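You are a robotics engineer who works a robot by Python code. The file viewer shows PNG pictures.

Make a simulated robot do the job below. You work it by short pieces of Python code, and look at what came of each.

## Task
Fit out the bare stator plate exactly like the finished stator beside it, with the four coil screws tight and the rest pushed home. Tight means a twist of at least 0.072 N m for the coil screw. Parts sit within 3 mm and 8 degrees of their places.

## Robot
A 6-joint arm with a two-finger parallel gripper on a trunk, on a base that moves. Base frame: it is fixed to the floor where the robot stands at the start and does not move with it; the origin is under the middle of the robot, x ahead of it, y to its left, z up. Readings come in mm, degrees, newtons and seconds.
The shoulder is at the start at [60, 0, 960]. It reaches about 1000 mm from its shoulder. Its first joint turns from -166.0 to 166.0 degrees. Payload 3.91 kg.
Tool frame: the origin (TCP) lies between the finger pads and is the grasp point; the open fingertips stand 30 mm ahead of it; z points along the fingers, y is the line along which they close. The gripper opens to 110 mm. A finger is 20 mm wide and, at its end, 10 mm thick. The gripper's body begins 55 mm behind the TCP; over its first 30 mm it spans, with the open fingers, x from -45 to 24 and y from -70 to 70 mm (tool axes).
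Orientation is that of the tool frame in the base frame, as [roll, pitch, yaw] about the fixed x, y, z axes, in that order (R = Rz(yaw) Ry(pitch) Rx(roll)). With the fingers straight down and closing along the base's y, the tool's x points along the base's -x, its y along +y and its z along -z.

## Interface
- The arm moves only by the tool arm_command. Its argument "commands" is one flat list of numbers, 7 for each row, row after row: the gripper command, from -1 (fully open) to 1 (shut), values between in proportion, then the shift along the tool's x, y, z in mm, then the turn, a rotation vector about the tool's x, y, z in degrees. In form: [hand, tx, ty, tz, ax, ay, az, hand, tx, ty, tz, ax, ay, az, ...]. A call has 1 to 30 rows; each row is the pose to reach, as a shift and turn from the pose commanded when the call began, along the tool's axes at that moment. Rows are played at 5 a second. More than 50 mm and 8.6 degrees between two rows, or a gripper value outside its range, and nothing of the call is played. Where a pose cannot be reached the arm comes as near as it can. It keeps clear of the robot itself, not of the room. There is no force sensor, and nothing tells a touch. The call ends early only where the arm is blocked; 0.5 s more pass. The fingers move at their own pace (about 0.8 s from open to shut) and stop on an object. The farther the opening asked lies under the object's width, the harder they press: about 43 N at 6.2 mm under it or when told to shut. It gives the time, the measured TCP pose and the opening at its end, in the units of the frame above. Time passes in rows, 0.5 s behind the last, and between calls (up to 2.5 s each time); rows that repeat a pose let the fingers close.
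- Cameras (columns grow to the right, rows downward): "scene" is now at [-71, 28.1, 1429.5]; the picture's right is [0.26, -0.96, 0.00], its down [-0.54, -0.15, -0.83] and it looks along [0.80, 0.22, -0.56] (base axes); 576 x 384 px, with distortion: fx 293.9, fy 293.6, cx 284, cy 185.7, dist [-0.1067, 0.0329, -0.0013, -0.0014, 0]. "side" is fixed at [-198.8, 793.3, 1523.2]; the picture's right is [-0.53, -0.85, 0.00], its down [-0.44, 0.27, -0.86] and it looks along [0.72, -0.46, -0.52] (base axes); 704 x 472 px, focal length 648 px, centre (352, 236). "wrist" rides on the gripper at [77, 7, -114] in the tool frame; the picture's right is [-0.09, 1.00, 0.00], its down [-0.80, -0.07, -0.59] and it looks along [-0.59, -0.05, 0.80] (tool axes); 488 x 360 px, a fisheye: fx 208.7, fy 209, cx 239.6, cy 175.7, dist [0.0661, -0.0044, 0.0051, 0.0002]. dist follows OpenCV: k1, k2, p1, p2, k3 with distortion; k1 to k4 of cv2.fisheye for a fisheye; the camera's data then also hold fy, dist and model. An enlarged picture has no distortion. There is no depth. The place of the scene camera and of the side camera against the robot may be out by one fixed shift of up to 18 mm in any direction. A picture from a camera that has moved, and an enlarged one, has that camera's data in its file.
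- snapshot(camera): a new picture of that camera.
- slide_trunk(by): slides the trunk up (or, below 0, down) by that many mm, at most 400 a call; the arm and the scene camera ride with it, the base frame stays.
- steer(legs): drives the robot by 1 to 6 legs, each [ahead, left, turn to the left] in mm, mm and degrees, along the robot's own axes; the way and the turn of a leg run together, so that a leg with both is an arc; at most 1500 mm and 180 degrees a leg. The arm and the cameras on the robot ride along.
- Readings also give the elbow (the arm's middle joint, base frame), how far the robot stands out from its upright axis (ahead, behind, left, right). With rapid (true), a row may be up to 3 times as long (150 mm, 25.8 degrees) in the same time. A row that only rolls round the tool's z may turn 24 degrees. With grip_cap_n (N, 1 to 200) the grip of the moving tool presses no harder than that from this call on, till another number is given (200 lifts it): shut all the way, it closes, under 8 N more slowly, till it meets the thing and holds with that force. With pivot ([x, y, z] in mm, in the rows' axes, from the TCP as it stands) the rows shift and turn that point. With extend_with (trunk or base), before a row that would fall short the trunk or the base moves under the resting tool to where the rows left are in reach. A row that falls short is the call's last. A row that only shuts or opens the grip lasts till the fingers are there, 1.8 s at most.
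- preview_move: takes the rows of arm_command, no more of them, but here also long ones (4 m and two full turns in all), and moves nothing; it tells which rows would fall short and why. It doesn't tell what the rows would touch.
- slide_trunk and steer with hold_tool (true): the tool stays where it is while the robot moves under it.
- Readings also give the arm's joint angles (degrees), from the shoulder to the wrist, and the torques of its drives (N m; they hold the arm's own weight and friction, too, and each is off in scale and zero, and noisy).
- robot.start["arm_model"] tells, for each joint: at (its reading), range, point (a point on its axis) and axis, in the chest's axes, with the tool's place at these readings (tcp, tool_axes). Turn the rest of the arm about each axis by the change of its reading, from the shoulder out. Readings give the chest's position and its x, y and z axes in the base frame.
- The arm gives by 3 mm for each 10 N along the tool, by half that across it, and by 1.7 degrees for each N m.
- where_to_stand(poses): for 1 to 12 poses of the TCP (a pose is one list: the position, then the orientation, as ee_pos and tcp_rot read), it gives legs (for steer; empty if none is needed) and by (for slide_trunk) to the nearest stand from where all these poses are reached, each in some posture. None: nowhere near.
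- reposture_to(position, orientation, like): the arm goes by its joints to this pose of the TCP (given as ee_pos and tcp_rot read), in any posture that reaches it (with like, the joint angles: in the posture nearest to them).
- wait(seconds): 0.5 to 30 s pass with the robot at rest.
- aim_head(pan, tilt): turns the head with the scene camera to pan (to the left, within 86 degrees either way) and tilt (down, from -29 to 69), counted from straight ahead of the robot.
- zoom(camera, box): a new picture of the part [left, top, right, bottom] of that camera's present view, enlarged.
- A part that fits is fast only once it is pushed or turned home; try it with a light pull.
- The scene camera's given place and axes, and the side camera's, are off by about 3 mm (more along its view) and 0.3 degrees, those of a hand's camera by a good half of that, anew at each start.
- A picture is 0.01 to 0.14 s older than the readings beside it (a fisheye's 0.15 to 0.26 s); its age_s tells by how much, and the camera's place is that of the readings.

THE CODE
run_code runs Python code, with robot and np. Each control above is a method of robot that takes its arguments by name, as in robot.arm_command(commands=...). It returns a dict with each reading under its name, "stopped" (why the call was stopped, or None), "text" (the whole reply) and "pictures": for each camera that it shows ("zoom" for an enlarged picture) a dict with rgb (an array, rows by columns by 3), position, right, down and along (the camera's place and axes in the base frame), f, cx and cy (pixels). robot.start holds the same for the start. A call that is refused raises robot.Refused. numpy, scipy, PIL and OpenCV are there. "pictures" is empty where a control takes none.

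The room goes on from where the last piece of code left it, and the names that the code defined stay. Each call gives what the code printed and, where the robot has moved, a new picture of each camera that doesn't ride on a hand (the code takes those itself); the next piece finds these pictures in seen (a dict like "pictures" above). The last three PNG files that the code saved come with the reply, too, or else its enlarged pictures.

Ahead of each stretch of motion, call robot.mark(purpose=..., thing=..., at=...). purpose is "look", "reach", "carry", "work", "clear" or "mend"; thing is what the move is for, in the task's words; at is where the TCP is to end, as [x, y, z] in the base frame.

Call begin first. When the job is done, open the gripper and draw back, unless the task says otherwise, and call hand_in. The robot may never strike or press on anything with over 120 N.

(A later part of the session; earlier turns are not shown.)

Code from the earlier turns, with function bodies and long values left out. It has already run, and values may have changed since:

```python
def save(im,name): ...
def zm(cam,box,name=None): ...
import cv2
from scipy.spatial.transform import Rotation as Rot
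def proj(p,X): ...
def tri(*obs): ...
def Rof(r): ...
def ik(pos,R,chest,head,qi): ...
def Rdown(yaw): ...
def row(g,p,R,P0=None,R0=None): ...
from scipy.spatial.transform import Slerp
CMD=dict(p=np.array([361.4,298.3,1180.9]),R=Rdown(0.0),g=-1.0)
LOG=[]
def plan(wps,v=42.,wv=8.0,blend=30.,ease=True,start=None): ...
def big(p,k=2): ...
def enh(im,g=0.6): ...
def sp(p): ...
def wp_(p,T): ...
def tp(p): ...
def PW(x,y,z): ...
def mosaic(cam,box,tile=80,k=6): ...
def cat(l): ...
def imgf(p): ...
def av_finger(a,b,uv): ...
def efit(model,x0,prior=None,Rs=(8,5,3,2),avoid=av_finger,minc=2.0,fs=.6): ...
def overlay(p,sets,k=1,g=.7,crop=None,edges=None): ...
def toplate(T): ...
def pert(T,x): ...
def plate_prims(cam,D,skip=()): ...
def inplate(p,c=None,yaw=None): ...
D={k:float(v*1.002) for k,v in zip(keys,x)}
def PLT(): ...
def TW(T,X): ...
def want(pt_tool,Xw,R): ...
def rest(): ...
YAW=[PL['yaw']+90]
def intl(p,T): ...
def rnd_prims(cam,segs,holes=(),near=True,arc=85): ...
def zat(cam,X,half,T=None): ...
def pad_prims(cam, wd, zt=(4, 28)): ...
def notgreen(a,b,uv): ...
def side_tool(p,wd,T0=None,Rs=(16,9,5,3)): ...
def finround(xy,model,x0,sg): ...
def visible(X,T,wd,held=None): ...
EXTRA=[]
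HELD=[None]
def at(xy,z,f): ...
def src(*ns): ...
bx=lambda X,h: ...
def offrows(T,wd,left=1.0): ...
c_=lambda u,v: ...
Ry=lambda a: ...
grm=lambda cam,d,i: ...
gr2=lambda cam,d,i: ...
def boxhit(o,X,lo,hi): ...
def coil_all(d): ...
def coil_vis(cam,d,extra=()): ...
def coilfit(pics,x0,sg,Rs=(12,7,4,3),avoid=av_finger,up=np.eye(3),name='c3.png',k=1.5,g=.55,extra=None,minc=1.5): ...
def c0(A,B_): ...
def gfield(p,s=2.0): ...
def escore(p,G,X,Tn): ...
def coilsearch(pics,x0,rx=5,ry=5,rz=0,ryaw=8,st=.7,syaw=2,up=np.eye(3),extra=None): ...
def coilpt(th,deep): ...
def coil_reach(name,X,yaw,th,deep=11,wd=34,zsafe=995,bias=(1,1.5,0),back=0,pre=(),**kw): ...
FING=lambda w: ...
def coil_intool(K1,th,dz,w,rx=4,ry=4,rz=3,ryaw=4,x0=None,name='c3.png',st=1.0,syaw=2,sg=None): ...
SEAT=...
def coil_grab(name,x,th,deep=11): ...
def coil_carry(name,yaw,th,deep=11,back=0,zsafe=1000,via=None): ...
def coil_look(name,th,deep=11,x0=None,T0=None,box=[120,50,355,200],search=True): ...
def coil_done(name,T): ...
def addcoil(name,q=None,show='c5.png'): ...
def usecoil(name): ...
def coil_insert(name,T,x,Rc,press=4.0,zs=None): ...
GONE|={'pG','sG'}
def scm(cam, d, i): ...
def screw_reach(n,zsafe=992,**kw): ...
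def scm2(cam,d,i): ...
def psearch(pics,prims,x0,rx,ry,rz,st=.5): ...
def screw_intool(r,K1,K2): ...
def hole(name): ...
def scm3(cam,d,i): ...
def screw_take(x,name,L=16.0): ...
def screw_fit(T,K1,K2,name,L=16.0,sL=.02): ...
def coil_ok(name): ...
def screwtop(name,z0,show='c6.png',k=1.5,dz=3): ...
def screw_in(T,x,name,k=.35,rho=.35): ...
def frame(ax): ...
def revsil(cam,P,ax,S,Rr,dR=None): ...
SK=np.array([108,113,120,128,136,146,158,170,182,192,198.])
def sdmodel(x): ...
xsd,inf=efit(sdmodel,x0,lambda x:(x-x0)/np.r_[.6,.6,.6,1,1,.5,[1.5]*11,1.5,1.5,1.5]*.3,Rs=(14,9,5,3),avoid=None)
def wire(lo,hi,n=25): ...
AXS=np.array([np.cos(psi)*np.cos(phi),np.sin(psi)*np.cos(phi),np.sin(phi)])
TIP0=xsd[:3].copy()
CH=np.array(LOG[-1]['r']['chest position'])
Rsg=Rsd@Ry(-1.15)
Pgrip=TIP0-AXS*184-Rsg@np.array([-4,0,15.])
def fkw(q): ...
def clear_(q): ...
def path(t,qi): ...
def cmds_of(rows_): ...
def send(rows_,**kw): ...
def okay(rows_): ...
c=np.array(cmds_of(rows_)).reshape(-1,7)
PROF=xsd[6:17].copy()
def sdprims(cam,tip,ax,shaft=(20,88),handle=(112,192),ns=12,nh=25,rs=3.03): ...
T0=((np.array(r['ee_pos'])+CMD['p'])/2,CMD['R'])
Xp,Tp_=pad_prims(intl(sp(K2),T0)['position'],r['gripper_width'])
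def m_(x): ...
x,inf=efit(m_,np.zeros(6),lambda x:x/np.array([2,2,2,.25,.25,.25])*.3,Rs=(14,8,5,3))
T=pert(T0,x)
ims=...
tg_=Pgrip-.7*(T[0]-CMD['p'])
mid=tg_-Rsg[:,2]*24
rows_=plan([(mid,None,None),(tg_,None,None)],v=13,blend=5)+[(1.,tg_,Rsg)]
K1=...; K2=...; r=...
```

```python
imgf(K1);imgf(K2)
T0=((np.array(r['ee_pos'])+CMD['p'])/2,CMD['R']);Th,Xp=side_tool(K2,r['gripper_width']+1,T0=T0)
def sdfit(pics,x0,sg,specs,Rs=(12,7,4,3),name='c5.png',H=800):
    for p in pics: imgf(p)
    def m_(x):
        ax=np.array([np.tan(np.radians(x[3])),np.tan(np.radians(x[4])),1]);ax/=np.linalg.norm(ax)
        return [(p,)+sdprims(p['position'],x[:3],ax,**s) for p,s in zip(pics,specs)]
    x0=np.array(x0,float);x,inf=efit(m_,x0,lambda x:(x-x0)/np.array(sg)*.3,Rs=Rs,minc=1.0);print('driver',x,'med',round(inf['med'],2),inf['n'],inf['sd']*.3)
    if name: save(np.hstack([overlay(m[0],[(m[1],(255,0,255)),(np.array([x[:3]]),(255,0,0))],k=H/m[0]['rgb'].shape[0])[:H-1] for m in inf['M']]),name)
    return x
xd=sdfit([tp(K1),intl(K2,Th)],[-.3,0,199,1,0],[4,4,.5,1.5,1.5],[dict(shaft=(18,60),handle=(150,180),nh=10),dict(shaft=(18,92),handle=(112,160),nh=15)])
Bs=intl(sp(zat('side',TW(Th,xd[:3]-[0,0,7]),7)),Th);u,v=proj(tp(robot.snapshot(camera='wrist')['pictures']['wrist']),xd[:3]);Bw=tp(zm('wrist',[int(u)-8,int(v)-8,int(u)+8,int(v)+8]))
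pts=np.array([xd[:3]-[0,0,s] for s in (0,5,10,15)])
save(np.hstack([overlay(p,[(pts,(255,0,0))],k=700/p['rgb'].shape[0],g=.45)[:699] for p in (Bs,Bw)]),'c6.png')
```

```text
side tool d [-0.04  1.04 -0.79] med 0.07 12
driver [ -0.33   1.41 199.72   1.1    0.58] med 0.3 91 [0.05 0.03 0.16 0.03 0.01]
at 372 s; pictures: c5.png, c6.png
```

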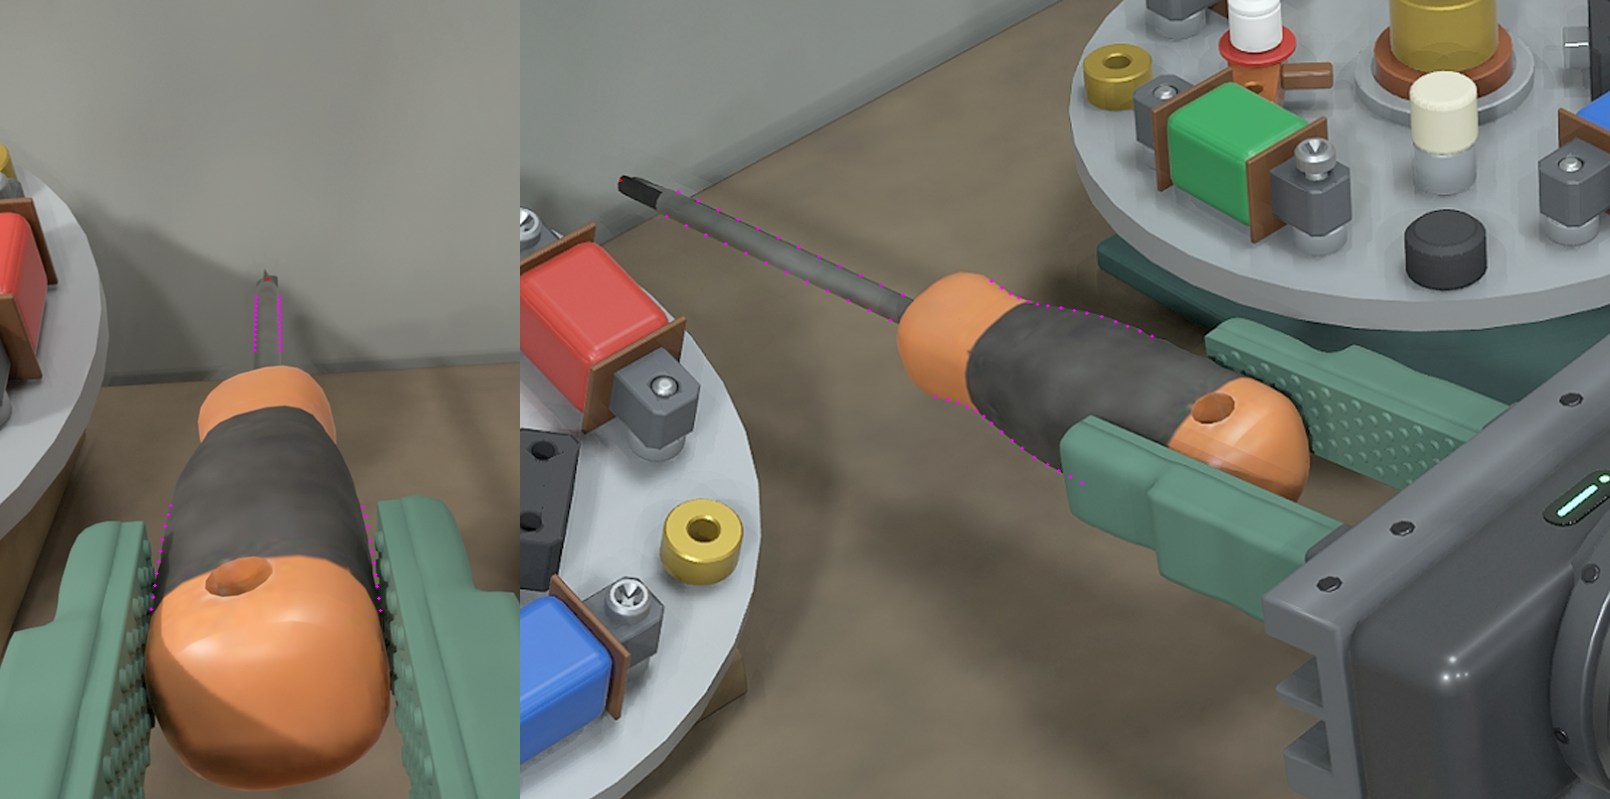

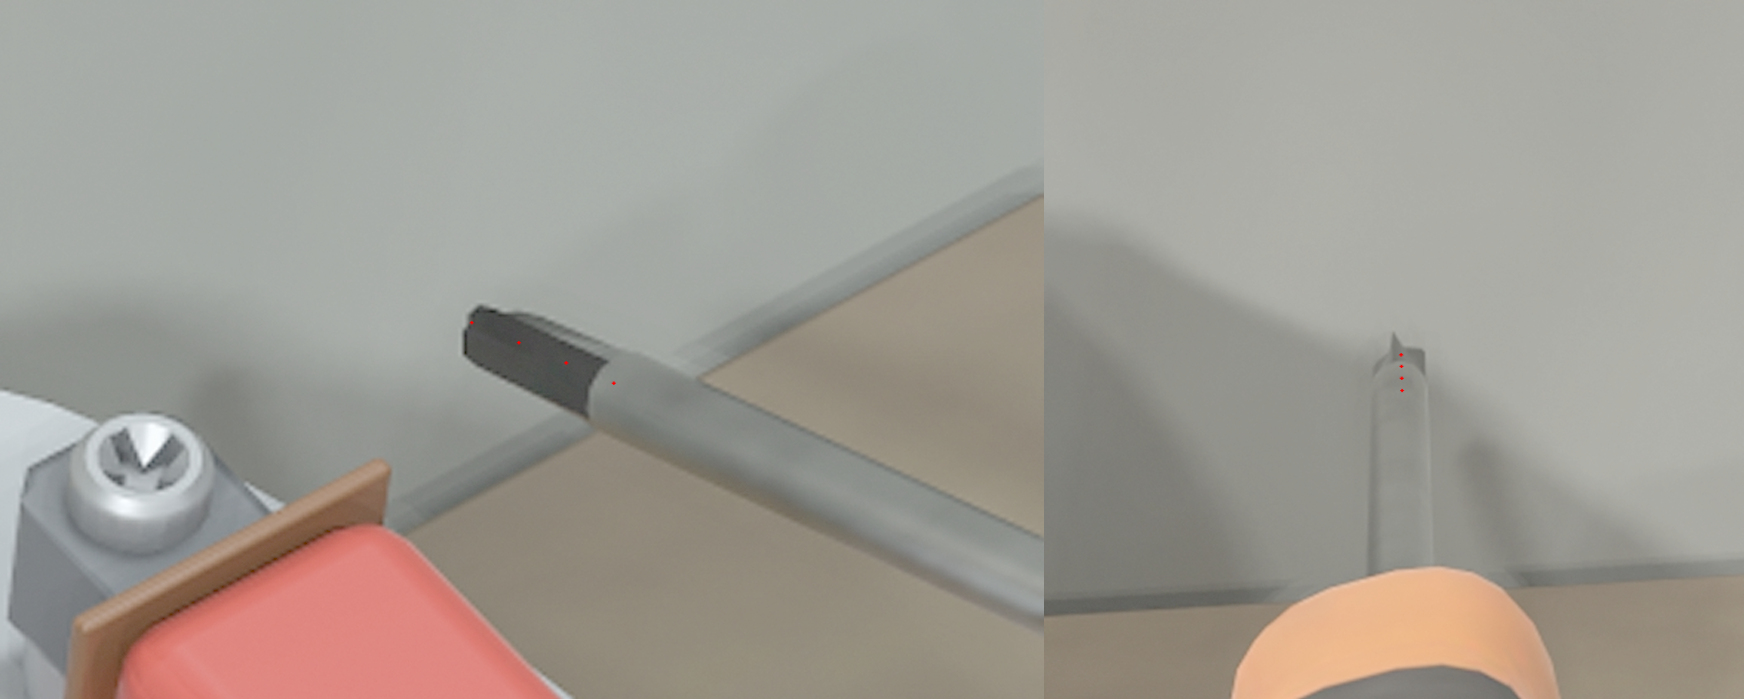

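```python
Xh,e=tri((tp(K1),279,673),(intl(K2,Th),716/1.5,421/1.5));print('hanging hole',Xh,e)
axd=np.array([np.tan(np.radians(xd[3])),np.tan(np.radians(xd[4])),1]);c=xd[:3]+axd*(Xh[2]-xd[2]);PH=np.degrees(np.arctan2(Xh[1]-c[1],Xh[0]-c[0]));print('phase',PH)
TIPT=xd[:3].copy()
def tiprows(P0,R0,P1,R1,C1,C2,step=40,wv=8.0,g=1.,ease=lambda t:t):
    sl=Slerp([0,1],Rot.from_matrix([R0,R1]));ts=np.linspace(0,1,201);PS=[]
    for t in ts:
        P=(1-t)**3*P0+3*t*(1-t)**2*C1+3*t*t*(1-t)*C2+t**3*P1;R=sl(float(np.clip(ease(t),0,1))).as_matrix();PS.append((P-R@TIPT,R,P))
    L=np.r_[0,np.cumsum([max(np.linalg.norm(b[0]-a[0])/step,np.degrees(Rot.from_matrix(a[1].T@b[1]).magnitude())/wv,np.linalg.norm(b[2]-a[2])/step) for a,b in zip(PS,PS[1:])])]
    n=int(np.ceil(L[-1]))+2;wts=np.ones(n);wts[0]=.5;wts[-1]=.2;wts[-2]=.5;wts[-3]=.85;ss=np.cumsum(wts)/wts.sum()*L[-1]
    ids=[int(np.argmin(np.abs(L-s))) for s in ss];ids[-1]=200;return [(g,PS[i][0],PS[i][1]) for i in ids],[PS[i][2] for i in ids]
Y0=16.8+PH+180;P0=CMD['p']+CMD['R']@TIPT;P1=PW(*SEAT['green'][1],25.4+6)
rows_,tp_=tiprows(P0,CMD['R'],P1,Rdown(Y0),P0+[0,0,85],P1+[0,0,65],step=36,wv=7.5,ease=lambda t:(t-.03)/.85)
q=np.array(r['joint angles'])
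for (g,p,R),t_ in zip(rows_,tp_):
    q,e=ik(p,R,CH,.2,q);print(p.round(0),t_.round(0),q.round(0),round(e,2))
if okay(rows_):
    robot.mark(purpose='carry',thing='screwdriver',at=list(rows_[-1][1]))
    r=send(rows_);r=rest();YAW[0]=Y0
    K2=zat('side',P1+[0,0,2],12);K1=mosaic('wrist',[180,40,300,130]);save(enh(big(K2,1.5)),'c3.png');save(enh(big(K1,1.5)),'c4.png')
```

```text
hanging hole [10.99 -2.81  8.01] [0.4, 0.4]
phase -8.588946369050197
[518. 473. 940.] [704. 541. 918.] [ -92.   47.    0.  110. -105.   77.  -22.] 0.0
[517. 473. 977.] [701. 537. 933.] [-93.  40.   0. 109. -98.  71. -31.] 0.0
[ 517.  471. 1011.] [696. 532. 945.] [-93.  34.   0. 107. -89.  65. -41.] 0.0
[ 518.  468. 1045.] [688. 523. 957.] [-94.  28.   0. 103. -78.  62. -53.] 0.0
[ 520.  463. 1076.] [679. 513. 966.] [-94.  24.   0.  98. -67.  62. -65.] 0.0
[ 523.  457. 1102.] [668. 502. 973.] [-93.  21.   0.  93. -55.  64. -76.] 0.0
[ 527.  451. 1125.] [657. 489. 978.] [-91.  19.   0.  87. -45.  67. -86.] 0.0
[ 534.  445. 1144.] [645. 476. 981.] [-89.  18.   0.  81. -35.  72. -95.] 0.0
[ 543.  439. 1158.] [633. 463. 981.] [ -86.   19.    0.   75.  -27.   77. -102.] 0.0
[ 553.  434. 1166.] [622. 452. 980.] [ -82.   19.    0.   70.  -20.   82. -107.] 0.0
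[ 566.  430. 1169.] [613. 441. 976.] [ -78.   21.    0.   65.  -13.   87. -112.] 0.0
[ 582.  428. 1167.] [604. 432. 969.] [ -73.   24.    0.   60.   -6.   93. -116.] 0.0
[ 597.  427. 1161.] [599. 426. 961.] [ -70.   26.    0.   56.   -0.   97. -118.] 0.0
[ 595.  423. 1147.] [595. 421. 947.] [ -70.   26.    0.   59.   -0.   95. -118.] 0.0
[ 594.  423. 1140.] [594. 421. 941.] [ -70.   26.    0.   60.   -0.   94. -118.] 0.0
t 375.2 cmd [ 594.36  422.51 1140.46] err [ 1.74  0.09 -0.06] rot [-0.21  0.07 -0.11] w 32.5 q [-69.8, 26.0, 0.0, 59.7, 0.1, 94.5, -118.4]
at 376 s; pictures: scene, side, c3.png, c4.png
```

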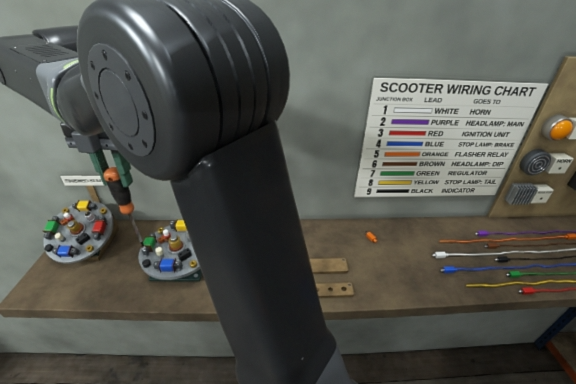

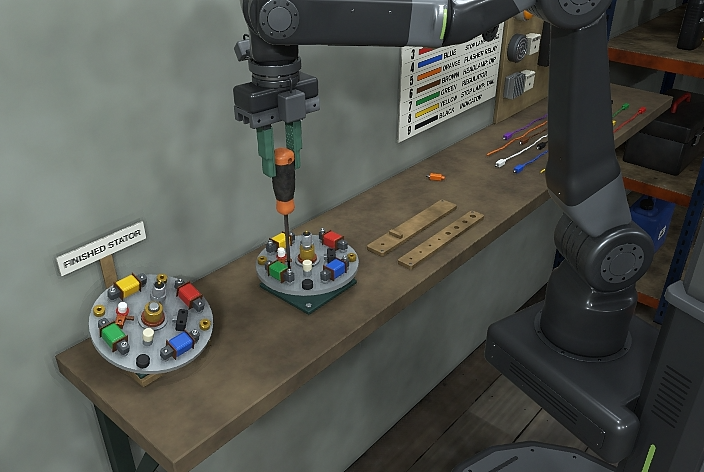

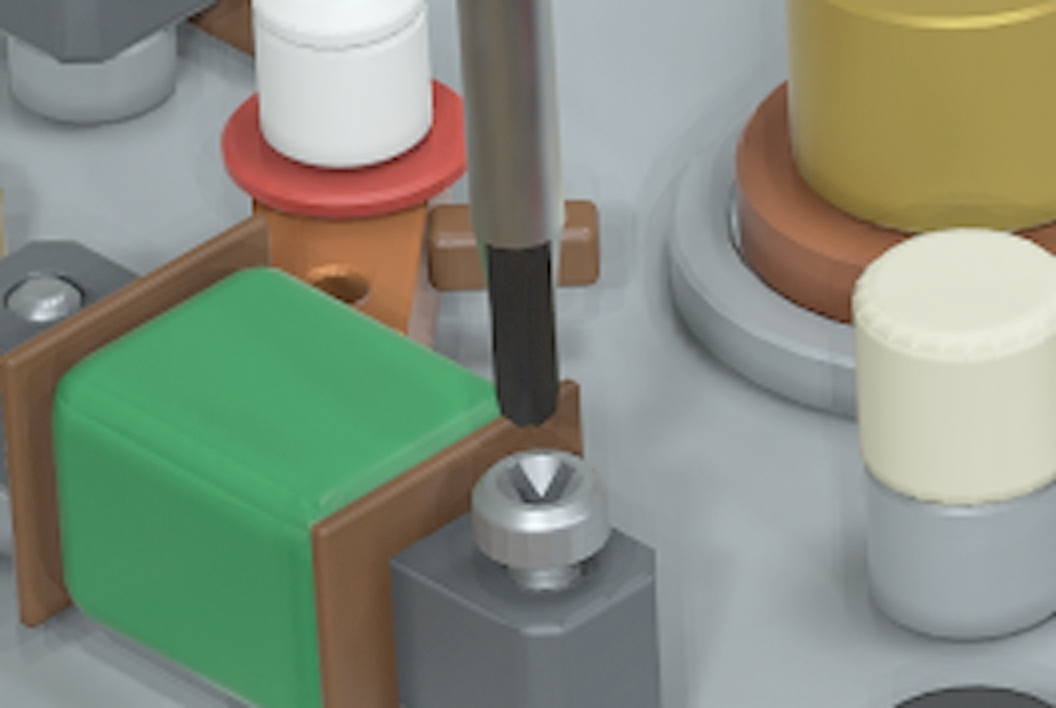

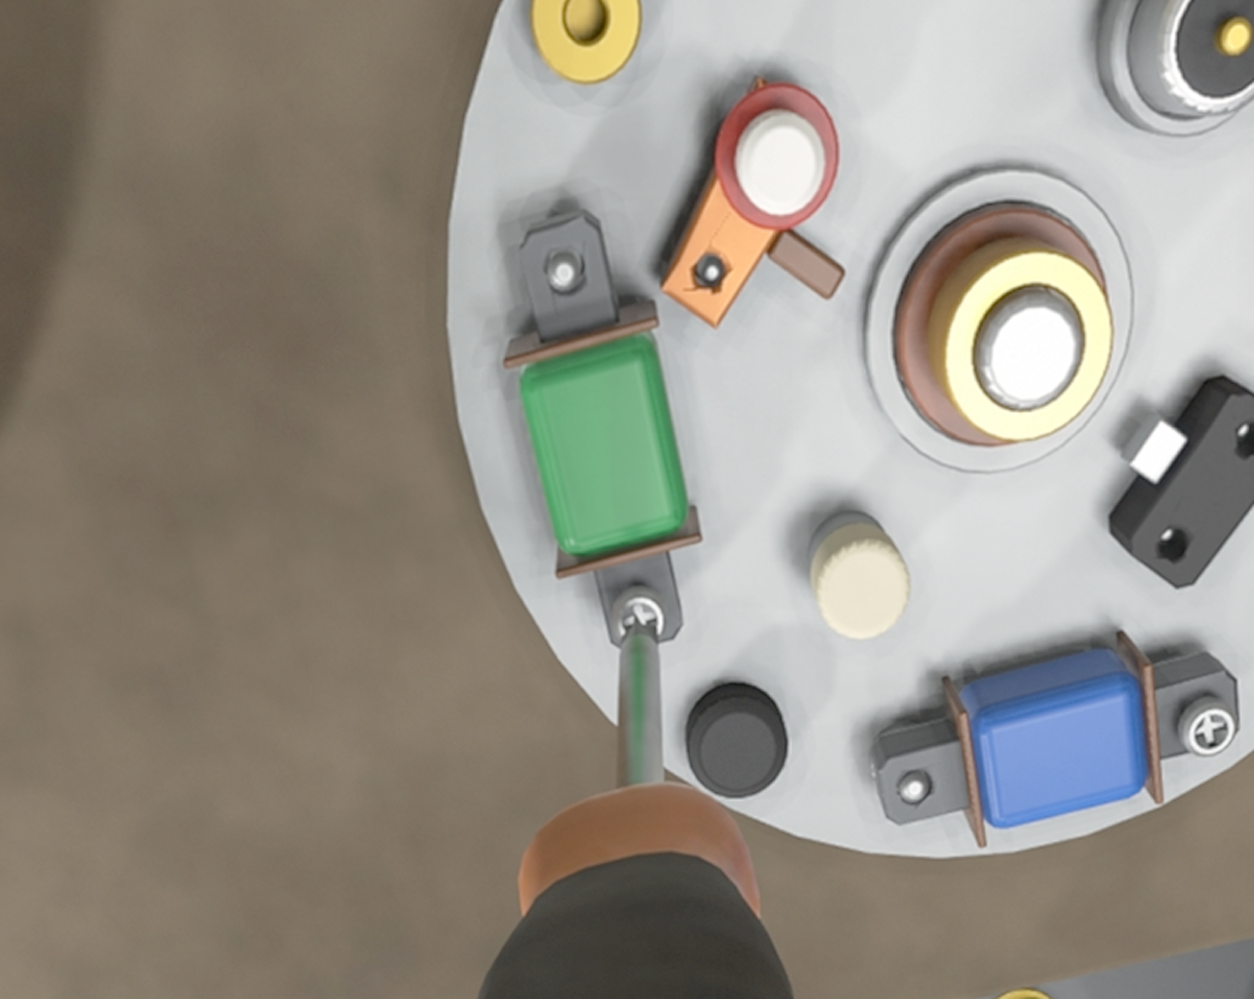

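```python
def sdprims(cam,tip,ax,shaft=(20,88),handle=(112,192),ns=12,nh=25,rs=3.03,ring=None):
    S=np.linspace(*shaft,ns);o=[revsil(cam,tip,-ax,S,np.full(ns,rs))]
    if handle: S=np.linspace(*handle,nh);o.append(revsil(cam,tip,-ax,S,np.interp(S,SK,PROF)))
    if ring:
        c=tip-ax*ring;v=cam-c;e1=v-(v@ax)*ax;e1/=np.linalg.norm(e1);e2=np.cross(ax,e1);a=np.radians(np.linspace(-45,45,9))[:,None]
        o.append((c+(rs-.1)*(np.cos(a)*e1+np.sin(a)*e2),-np.sin(a)*e1+np.cos(a)*e2))
    return cat(o)
SRING=13.3
def tipmeas(T0=None,x0=None,name='c5.png',sg=(2,2,2,.5,.5)):
    HELD[0]=((-22,-18,-8),(14,18,96))
    M=mosaic('wrist',[165,20,315,150]);T0=T0 or (CMD['p'],CMD['R']);imgf(M)
    cam=inplate(wp_(M,T0))['position'];pr=plate_prims(cam,D,GONE)
    X,Tn=cat(list(pr.values())+[f(cam) for f in EXTRA]);k=visible(X,T0,33,HELD[0]);X=X[k];Tn=Tn[k];c,R=PLT();X=X@R.T+c;Tn=Tn@R.T
    G=gfield(M,1.5);best=max((escore(wp_(M,(T0[0]+[dx,dy,0],T0[1])),G,X,Tn),dx,dy) for dx in np.arange(-5,5.1,.4) for dy in np.arange(-5,5.1,.4))
    T1=(T0[0]+[best[1],best[2],0],T0[1]);s_=np.array((3,3,1.5,.2,.2,.4))
    x,inf=efit(lambda x:[(wp_(M,pert(T1,x)),X,Tn)],np.zeros(6),lambda x:x/s_*.4,Rs=(4,3,2));T=pert(T1,x);print('loc',T[0]-T0[0],x[3:],round(inf['med'],2),inf['n'])
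    save(overlay(inf['M'][0][0],[(X,(255,0,0))]),'c4.png')
    x0=xd if x0 is None else x0;Kw=zm('wrist',[222,80,262,120]);Ks=zat('side',TW(T,x0[:3]-[0,0,32]),26)
    x=sdfit([tp(Kw),intl(sp(Ks),T)],x0,sg,[dict(shaft=(18,60),handle=None),dict(shaft=(15.5,75),handle=None,ring=SRING,ns=16)],name=name,H=700)
    tipP=toplate((TW(T,x[:3]),T[1]))[0];print('tip in plate',tipP);return T,x,tipP
T,xd2,tipP=tipmeas();print(tipP[:2]-SEAT['green'][1])
def rollrows(xy,z0,z1,y0,y1,res=0,step=22.5,g=1.):
    n=int(np.ceil(abs(y1-y0)/step-1e-6));return [(g,want(TIPT,PW(*xy,z0+(z1-z0)*i/n),Rdown(y0+(y1-y0)*i/n))-res,Rdown(y0+(y1-y0)*i/n)) for i in range(1,n+1)]
print(okay(rollrows(SEAT['green'][1],31,20,Y0,Y0-280)))
```

```text
loc [-0.4   1.78 -1.42] [-0.5  -0.05 -0.02] 0.55 356
driver [ -0.02   1.13 197.24   1.18   0.31] med 0.17 65 [0.07 0.03 0.04 0.09 0.05]
tip in plate [-62.73  28.29  32.48]
[-0.15  0.35]
True
at 376 s; pictures: scene, side, c4.png, c5.png
```

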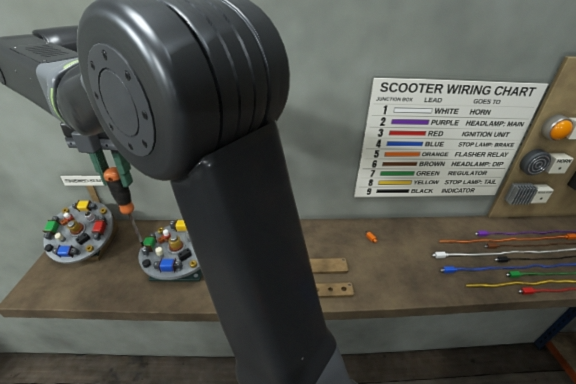

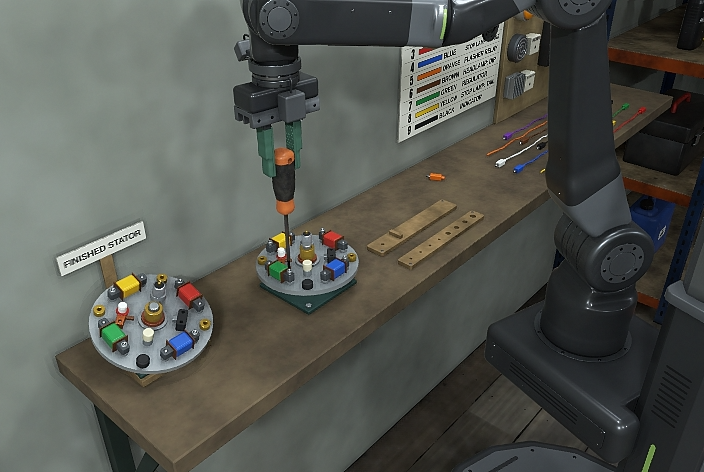

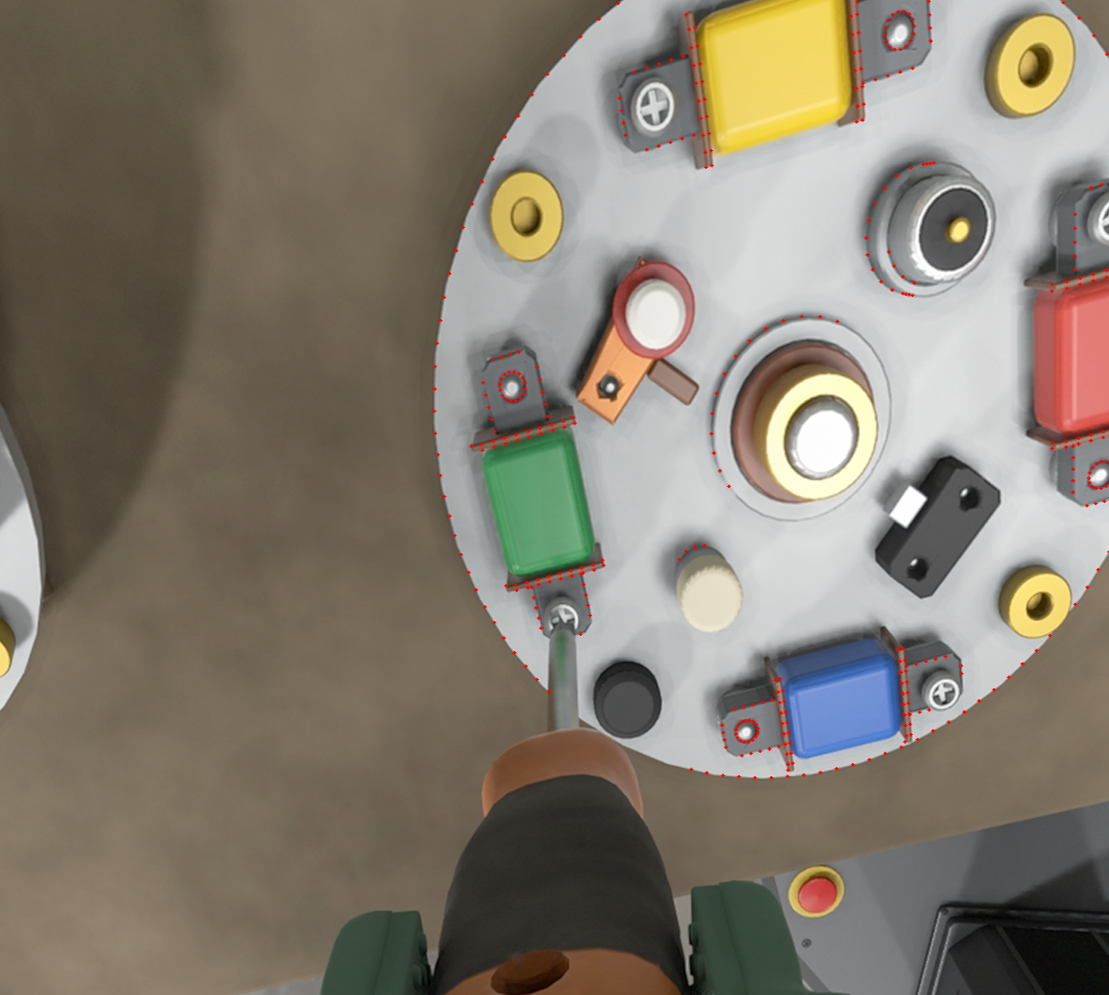

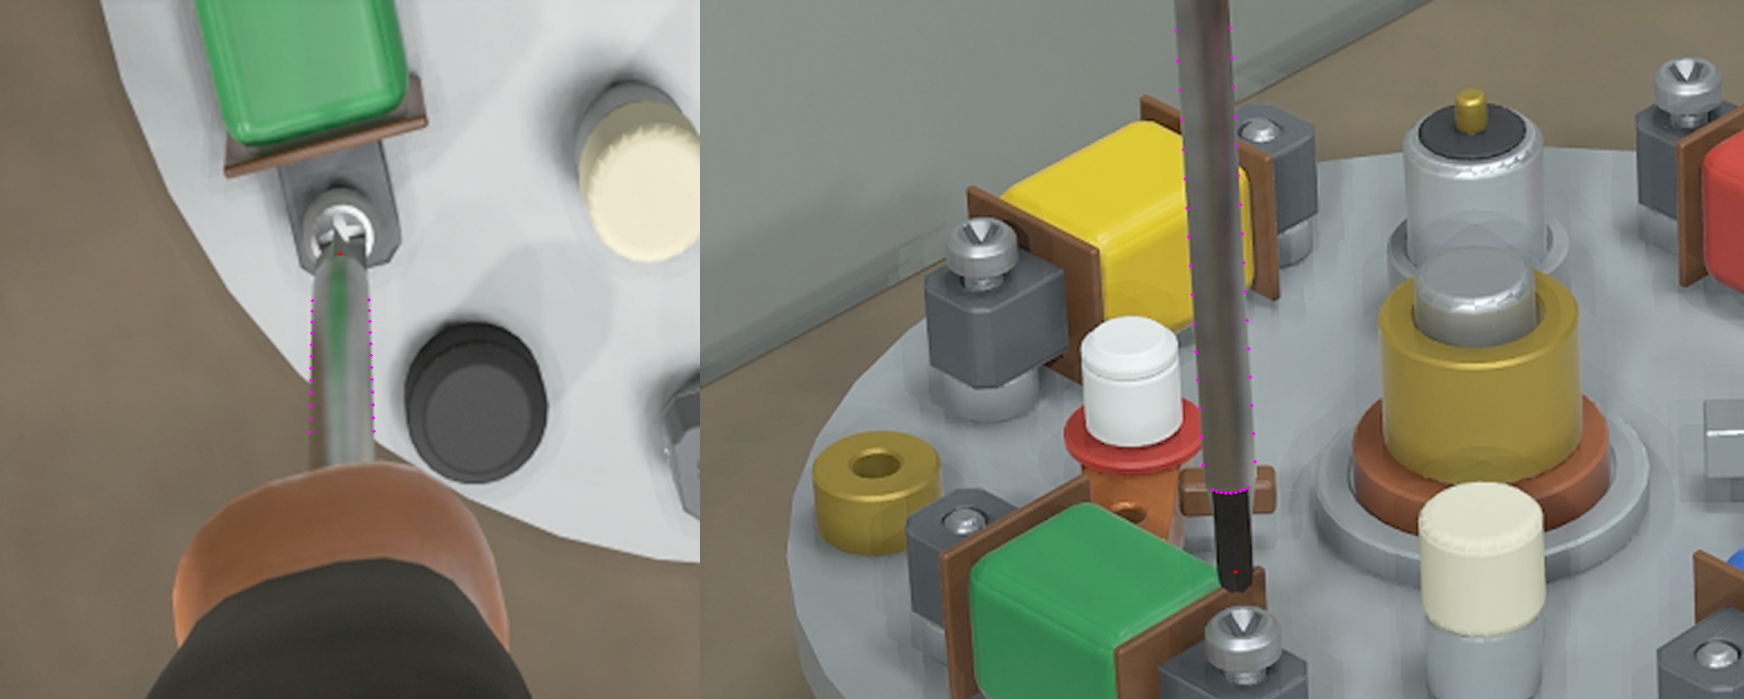

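```python
SRING=15.4;TIPT=np.array([-.05,1.15,199.4]);xd=np.r_[TIPT,1.15,.35]
RESD=(TW(T,TIPT)-(CMD['p']+CMD['R']@TIPT));print(RESD);RESD=RESD*[.5,.5,.8]
xy=SEAT['green'][1]
robot.mark(purpose='work',thing='coil screw',at=list(want(TIPT,PW(*xy,22),CMD['R'])))
r=send([(1.,want(TIPT,PW(*xy,z),Rdown(Y0))-RESD,Rdown(Y0)) for z in (28.5,26.5,24.5,22.5,20.5)]);print(r['joint torques'])
def bitlook(name,z0,show='c6.png',zb=None):
    """side camera: height of the screw head and of the driver's tip"""
    xy=np.array(SEAT[name][1]);K=zat('side',PW(*xy,z0+9),13);q=inplate(sp(K));imgf(q);G=gfield(q,1.5)
    def mh(x):
        c=np.r_[xy,x[0]];X,Tn=rnd_prims(q['position']-c,[(4.52,-2,-4.27,'sb')]);return [(q,X+c,Tn)]
    zs=np.arange(21.8,26.2,.1);b=zs[np.argmax([escore(q,G,*mh([z])[0][1:])-.01*abs(z-z0) for z in zs])]
    xh,inf=efit(mh,[b],None,Rs=(3,2),avoid=None)
    def mt(x):
        return [(q,)+sdprims(q['position'],np.r_[xy[0],x[0],x[1]],np.array([0,x[2],-1.]),shaft=(17.5,30),handle=None,ring=SRING)]
    zb=z0-2.5 if zb is None else zb
    b=max((escore(q,G,*mt([xy[1]+dy,z,0])[0][1:]),dy,z) for dy in np.arange(-2,2.1,.25) for z in np.arange(zb-3,zb+3.1,.2))
    xt,inf2=efit(mt,[xy[1]+b[1],b[2],0],lambda x:[x[2]*20],Rs=(4,3,2),avoid=None)
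    print(name,'head top',xh.round(2),'tip dy',round(xt[0]-xy[1],2),'tip z',round(xt[1],2),'depth',round(xh[0]-xt[1],2))
    if show: save(overlay(q,[(inf['M'][0][1],(255,0,255)),(inf2['M'][0][1],(255,0,0))],k=1.5)[:,250:800],show)
    return xh[0],xt[1],K
h,zt,Ka=bitlook('green',25.4)
```

```text
[-0.23  0.04 -1.41]
t 377.1 cmd [ 594.24  422.19 1130.37] err [0.26 0.71 2.13] rot [-0.1  -0.01 -0.01] w 32.5 q [-69.9, 26.0, 0.0, 60.9, 0.1, 93.2, -118.3] 
[-0.68, -13.2, -0.23, -7.01, -0.46, -0.02, 0.13]
green head top [25.36] tip dy -0.21 tip z 22.31 depth 3.04
at 377 s; pictures: scene, side, c6.png
```

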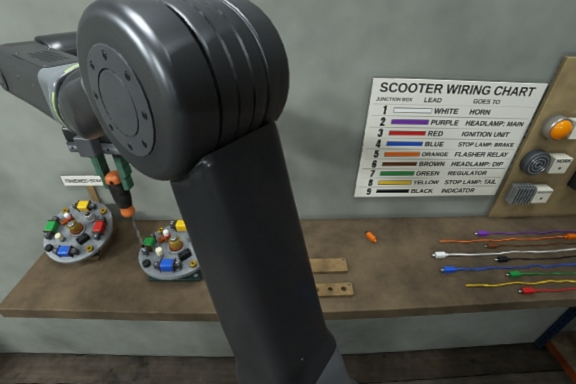

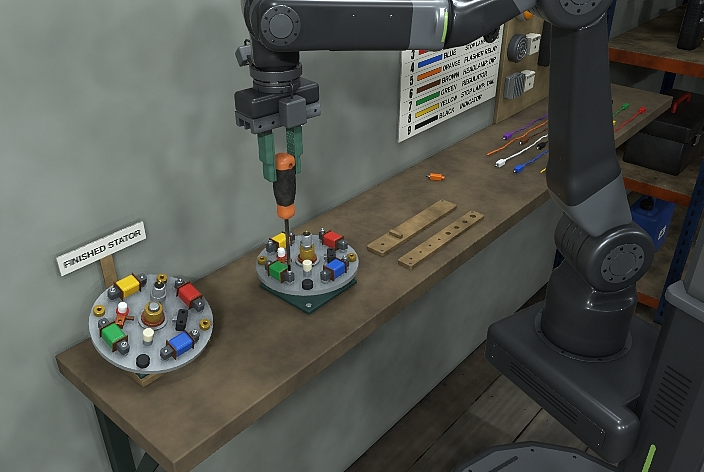

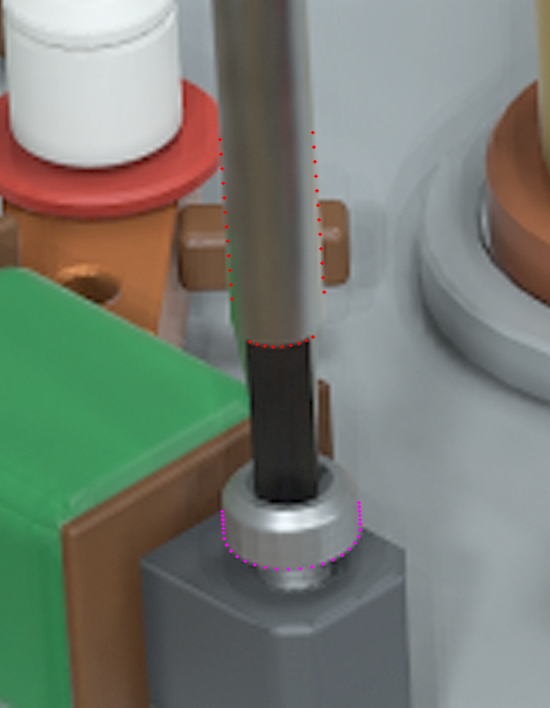

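```python
rows_=rollrows(xy,20.5,19.7,Y0,Y0-135,RESD)
try:
    r=send(rows_)
except robot.Refused as e: print('refused',e)
YAW[0]=Y0-135;print(r['joint torques'])
h,zt,Kb=bitlook('green',25.0)
```

```text
t 378.8 cmd [ 595.25  420.31 1129.57] err [-0.15  0.69  1.63] rot [-0.1  -0.3  -0.01] w 32.5 q [-69.8, 25.8, 0.0, 61.2, -0.3, 92.9, 16.5] 
[-1.53, -13.08, -0.56, -7.24, 0.08, -0.13, 0.13]
green head top [25.06] tip dy -0.2 tip z 22.48 depth 2.58
at 379 s; pictures: scene, side, c6.png
```

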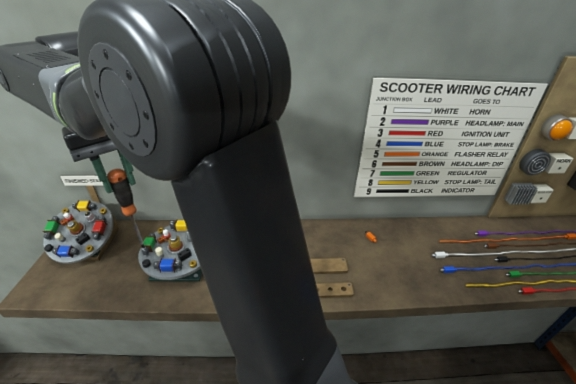

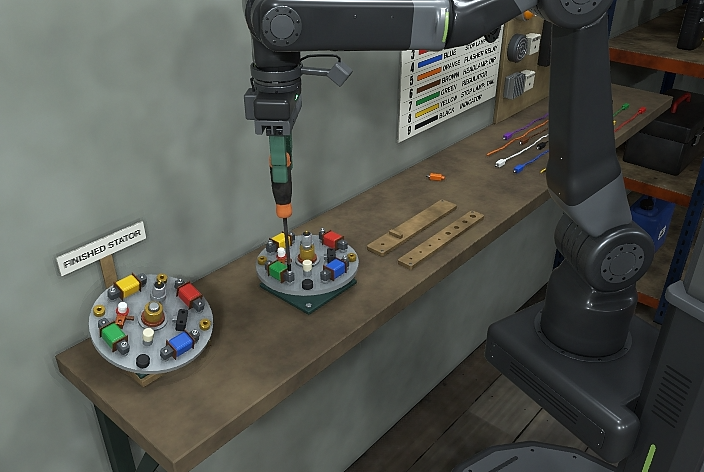

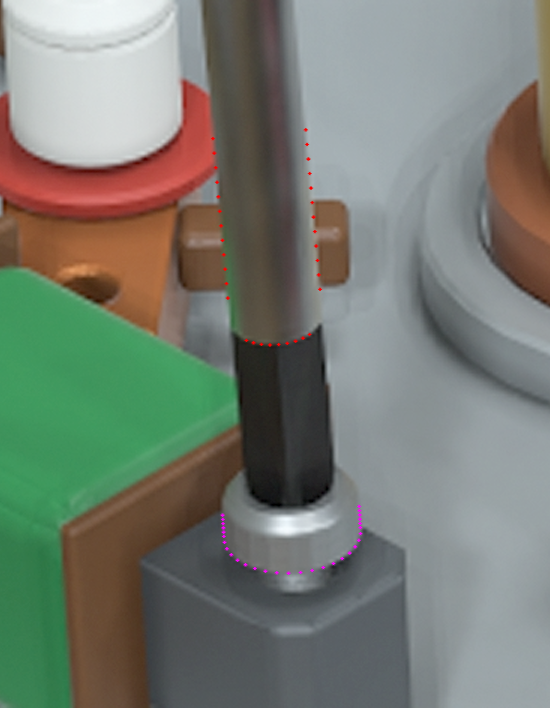

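```python
print([robot.snapshot(camera='side').get('joint torques',[None]*7)[6] for i in range(8)])
ST={'green':dict(turned=135.,h0=25.36)}
def hz(name): return ST[name]['h0']-ST[name]['turned']/360*.8
def fwd(name,deg,push=2.2):
    """rows that turn clockwise by deg from the present yaw"""
    z0=hz(name)-2.9-push;ST[name]['turned']+=deg;z1=max(hz(name),22.4)-2.9-push
    rows_=rollrows(SEAT[name][1],z0,z1,YAW[0],YAW[0]-deg,RESD,step=23.5);YAW[0]-=deg;return rows_
def back(name,deg=270,push=2.2):
    xy=SEAT[name][1];h=max(hz(name),22.4);R=Rdown(YAW[0]);P=lambda z,R:want(TIPT,PW(*xy,z),R)-RESD
    rows_=[(1.,P(h-.3,R),R),(1.,P(h+2.2,R),R)]+rollrows(xy,h+2.5,h+2.0,YAW[0],YAW[0]+deg,RESD,step=23.5);YAW[0]+=deg;R=Rdown(YAW[0])
    return rows_+[(1.,P(z,R),R) for z in (h+.3,h-2.4,h-2.9-push)]
def play(rows_):
    if not okay(rows_): raise RuntimeError('preview')
    r=send(rows_);print('   tq',r['joint torques']);return r
r=play(fwd('green',152));h,zt,K_=bitlook('green',hz('green'),show='c5.png');print('expected',hz('green'))
if abs(h-hz('green'))<.15:
    r=play(back('green')+fwd('green',270));h,zt,K_=bitlook('green',hz('green'));print('expected',hz('green'))
```

```text
[None, None, None, None, None, None, None, None]
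t 380.6 cmd [ 593.23  421.27 1129.49] err [-0.13  0.03  1.61] rot [-0.15  0.33 -0.01] w 32.4 q [-69.8, 25.9, 0.0, 61.0, 0.2, 93.2, 168.5] 
   tq [-0.66, -14.61, -0.62, -7.92, -0.46, -0.43, 0.09]
green head top [24.72] tip dy 0.06 tip z 21.96 depth 2.77
expected 24.72222222222222
t 386.8 cmd [ 593.23  421.27 1128.89] err [0.67 0.53 1.91] rot [-0.1   0.02  0.29] w 32.4 q [-69.9, 25.9, 0.0, 61.2, 0.0, 92.9, 168.3] 
   tq [-1.21, -13.96, -0.42, -6.94, -0.39, -0.54, 0.08]
green head top [24.17] tip dy -0.18 tip z 21.37 depth 2.8
expected 24.12222222222222
at 387 s; pictures: scene, side, c5.png, c6.png
```

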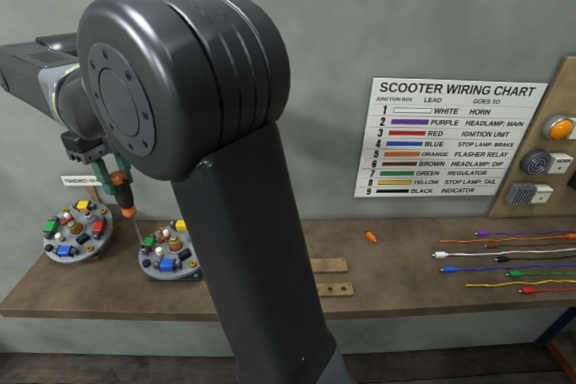

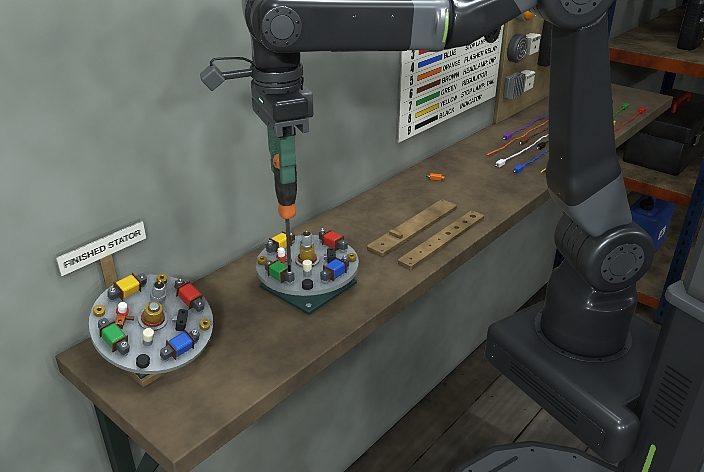

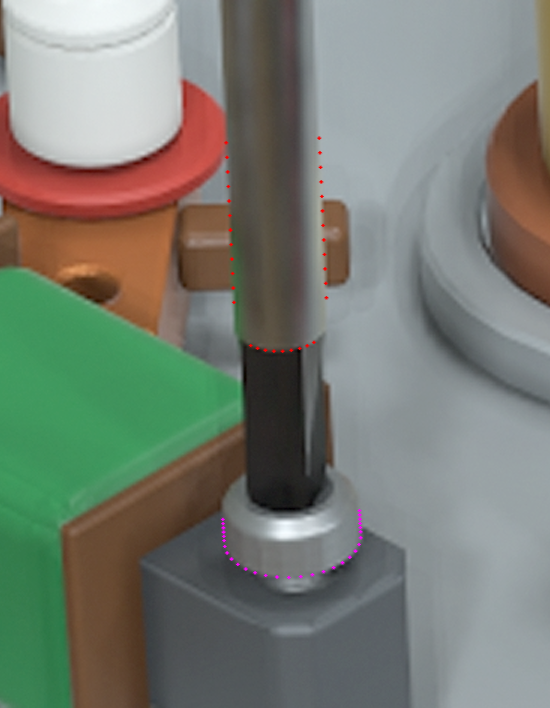

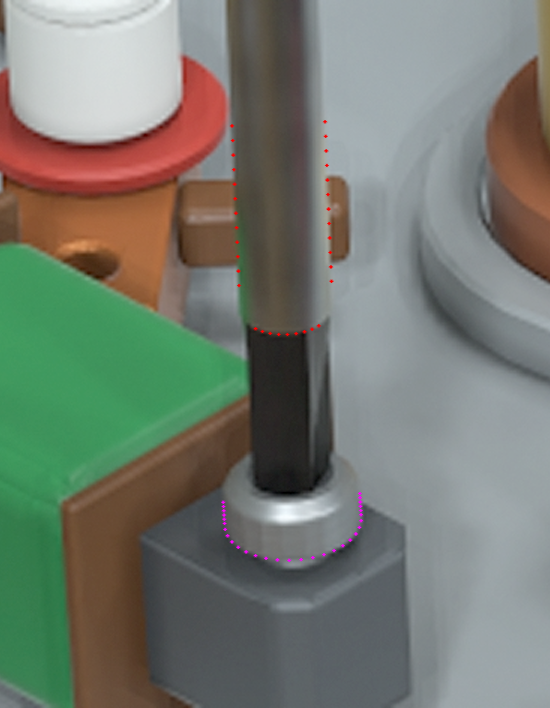

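```python
def cycles(name,n):
    for i in range(n):
        r=play(back(name)+fwd(name,270));h,zt,K_=bitlook(name,hz(name));print('expected',round(hz(name),2))
        if r['stopped'] or abs(h-hz(name))>.2 or h-zt<2.2: print('CHECK');return False
    return True
cycles('green',2)
for n in SEAT:
    print(n,finround(SEAT[n][1],lambda cam,d,i:rnd_prims(cam,[(4.52,-2,-4.27,'sb'),(3.62,-.3,0,'f')]),[22.5,0],[1,1]),finround(SEAT[n][1],lambda cam,d,i:rnd_prims(cam,[(4.52,-2,-4.27,'sb')]),[22.5,0],[1,1]))
```

```text
t 393.0 cmd [ 593.23  421.27 1128.29] err [ 1.57 -0.07  2.31] rot [-0.08  0.11  0.29] w 32.1 q [-69.9, 25.8, 0.0, 61.4, 0.1, 92.8, 168.3] 
   tq [-0.55, -12.69, -0.41, -6.25, -0.14, -0.46, 0.15]
green head top [23.56] tip dy -0.13 tip z 20.85 depth 2.71
expected 23.52
t 399.2 cmd [ 593.23  421.27 1127.69] err [0.17 1.93 1.71] rot [-0.23 -0.17  0.09] w 32.0 q [-70.0, 26.1, 0.0, 61.1, -0.1, 93.0, 168.5] 
   tq [-1.17, -13.6, -0.21, -6.39, -0.46, -0.37, 0.12]
green head top [22.98] tip dy 0.03 tip z 20.08 depth 2.89
expected 22.92
yellow (array([22.35,  0.  ]), np.float64(0.16)) (array([22.43,  0.  ]), np.float64(0.07))
green (array([22.45,  0.  ]), np.float64(0.3)) (array([22.52,  0.  ]), np.float64(0.49))
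blue (array([22.44,  0.  ]), np.float64(0.16)) (array([22.25,  0.  ]), np.float64(0.27))
red (array([22.42,  0.  ]), np.float64(0.2)) (array([22.5,  0. ]), np.float64(0.22))
at 399 s; pictures: scene, side, c6.png
```

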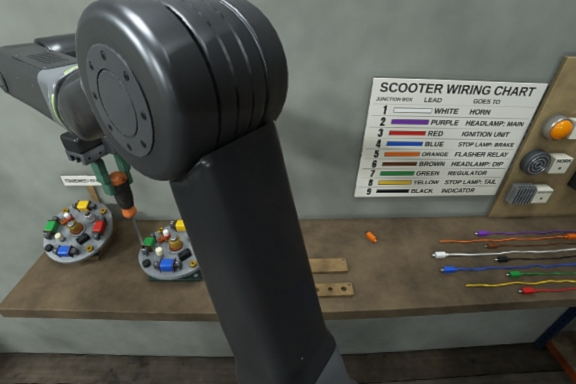

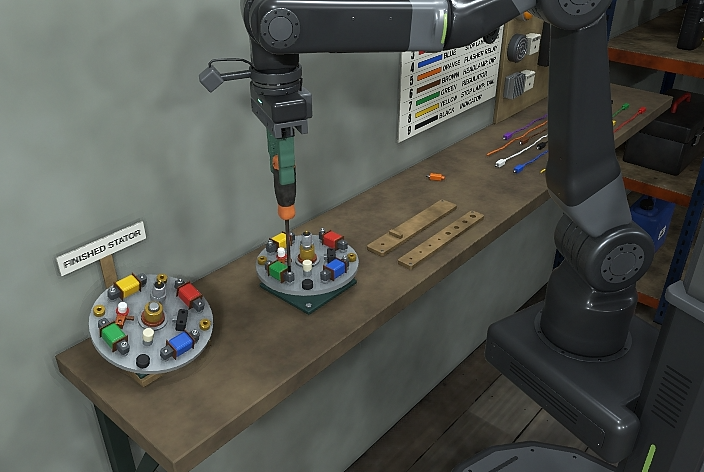

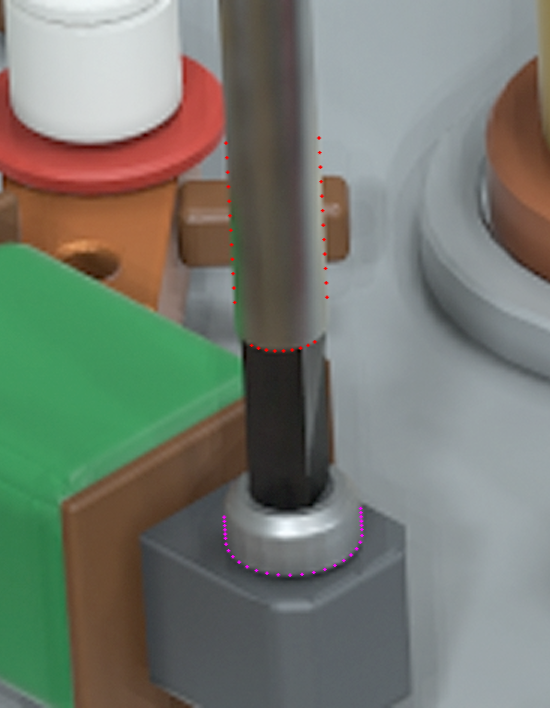

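```python
ST['green']['turned']-=20
r=play(back('green',push=3.5)+fwd('green',170,push=4));h,zt,K_=bitlook('green',hz('green'));print('expected',round(hz('green'),2))
Ks=[K_]
for i in range(5):
    if r['joint torques'][6]>.22: break
    r=play(fwd('green',20,push=4.5));h,zt,K_=bitlook('green',22.5);Ks.append(K_);print(ST['green'],'expected',round(hz('green'),2))
save(np.hstack([enh(cv2.resize(k['rgb'][180:420,290:430],None,fx=2.2,fy=2.2,interpolation=cv2.INTER_CUBIC)) for k in Ks]),'c5.png')
```

```text
t 404.6 cmd [ 594.33  419.89 1125.55] err [-0.53  1.71  3.15] rot [-0.3  -0.11  0.19] w 32.0 q [-69.9, 25.9, 0.0, 61.6, -0.2, 92.7, 68.4] 
   tq [-0.81, -11.65, -0.38, -5.31, 0.35, -0.52, 0.14]
green head top [22.62] tip dy -0.06 tip z 20.04 depth 2.58
expected 22.59
t 405.4 cmd [ 593.94  419.97 1125.01] err [-0.44  1.33  3.59] rot [-0.22 -0.03  0.19] w 32.0 q [-69.9, 25.8, 0.0, 61.7, 0.0, 92.6, 88.3] 
   tq [-0.79, -11.34, -0.69, -5.58, 0.24, -0.41, 0.07]
green head top [22.57] tip dy 0.06 tip z 20.01 depth 2.57
{'turned': 1267.0, 'h0': 25.36} expected 22.54
t 406.0 cmd [ 593.6   420.18 1124.97] err [-0.2   1.02  3.63] rot [-0.06 -0.08 -0.01] w 32.0 q [-69.8, 25.7, 0.0, 61.7, 0.1, 92.5, 108.7] 
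   tq [-0.46, -11.84, -0.62, -5.43, -0.05, -0.53, 0.06]
green head top [22.54] tip dy -0.06 tip z 19.94 depth 2.59
{'turned': 1287.0, 'h0': 25.36} expected 22.5
t 406.6 cmd [ 593.35  420.49 1124.92] err [0.05 1.21 3.58] rot [ 0.03  0.14 -0.01] w 32.0 q [-69.8, 25.8, 0.0, 61.7, 0.1, 92.6, 128.5] 
   tq [-0.74, -11.17, -0.65, -5.4, -0.01, -0.48, 0.11]
green head top [22.51] tip dy -0.25 tip z 19.84 depth 2.67
{'turned': 1307.0, 'h0': 25.36} expected 22.46
t 407.2 cmd [ 593.22  420.87 1124.88] err [-1.42  1.23  4.62] rot [-0.14 -0.33  0.09] w 32.0 q [-70.1, 25.8, 0.0, 61.7, -0.2, 92.6, 148.7] 
   tq [-0.99, -11.99, -0.45, -5.07, -0.02, -0.29, 0.12]
green head top [22.49] tip dy -0.15 tip z 19.64 depth 2.85
{'turned': 1327.0, 'h0': 25.36} expected 22.41
t 408.0 cmd [ 593.23  421.27 1124.87] err [-0.13  0.13  4.53] rot [-0.1   0.02  0.29] w 32.0 q [-69.9, 26.0, 0.0, 61.4, 0.0, 92.7, 168.4] 
   tq [-0.8, -12.19, -0.6, -6.91, -0.15, -0.4, 0.08]
green head top [22.44] tip dy -0.19 tip z 19.56 depth 2.89
{'turned': 1347.0, 'h0': 25.36} expected 22.37
at 408 s; pictures: scene, side, c6.png, c5.png
```

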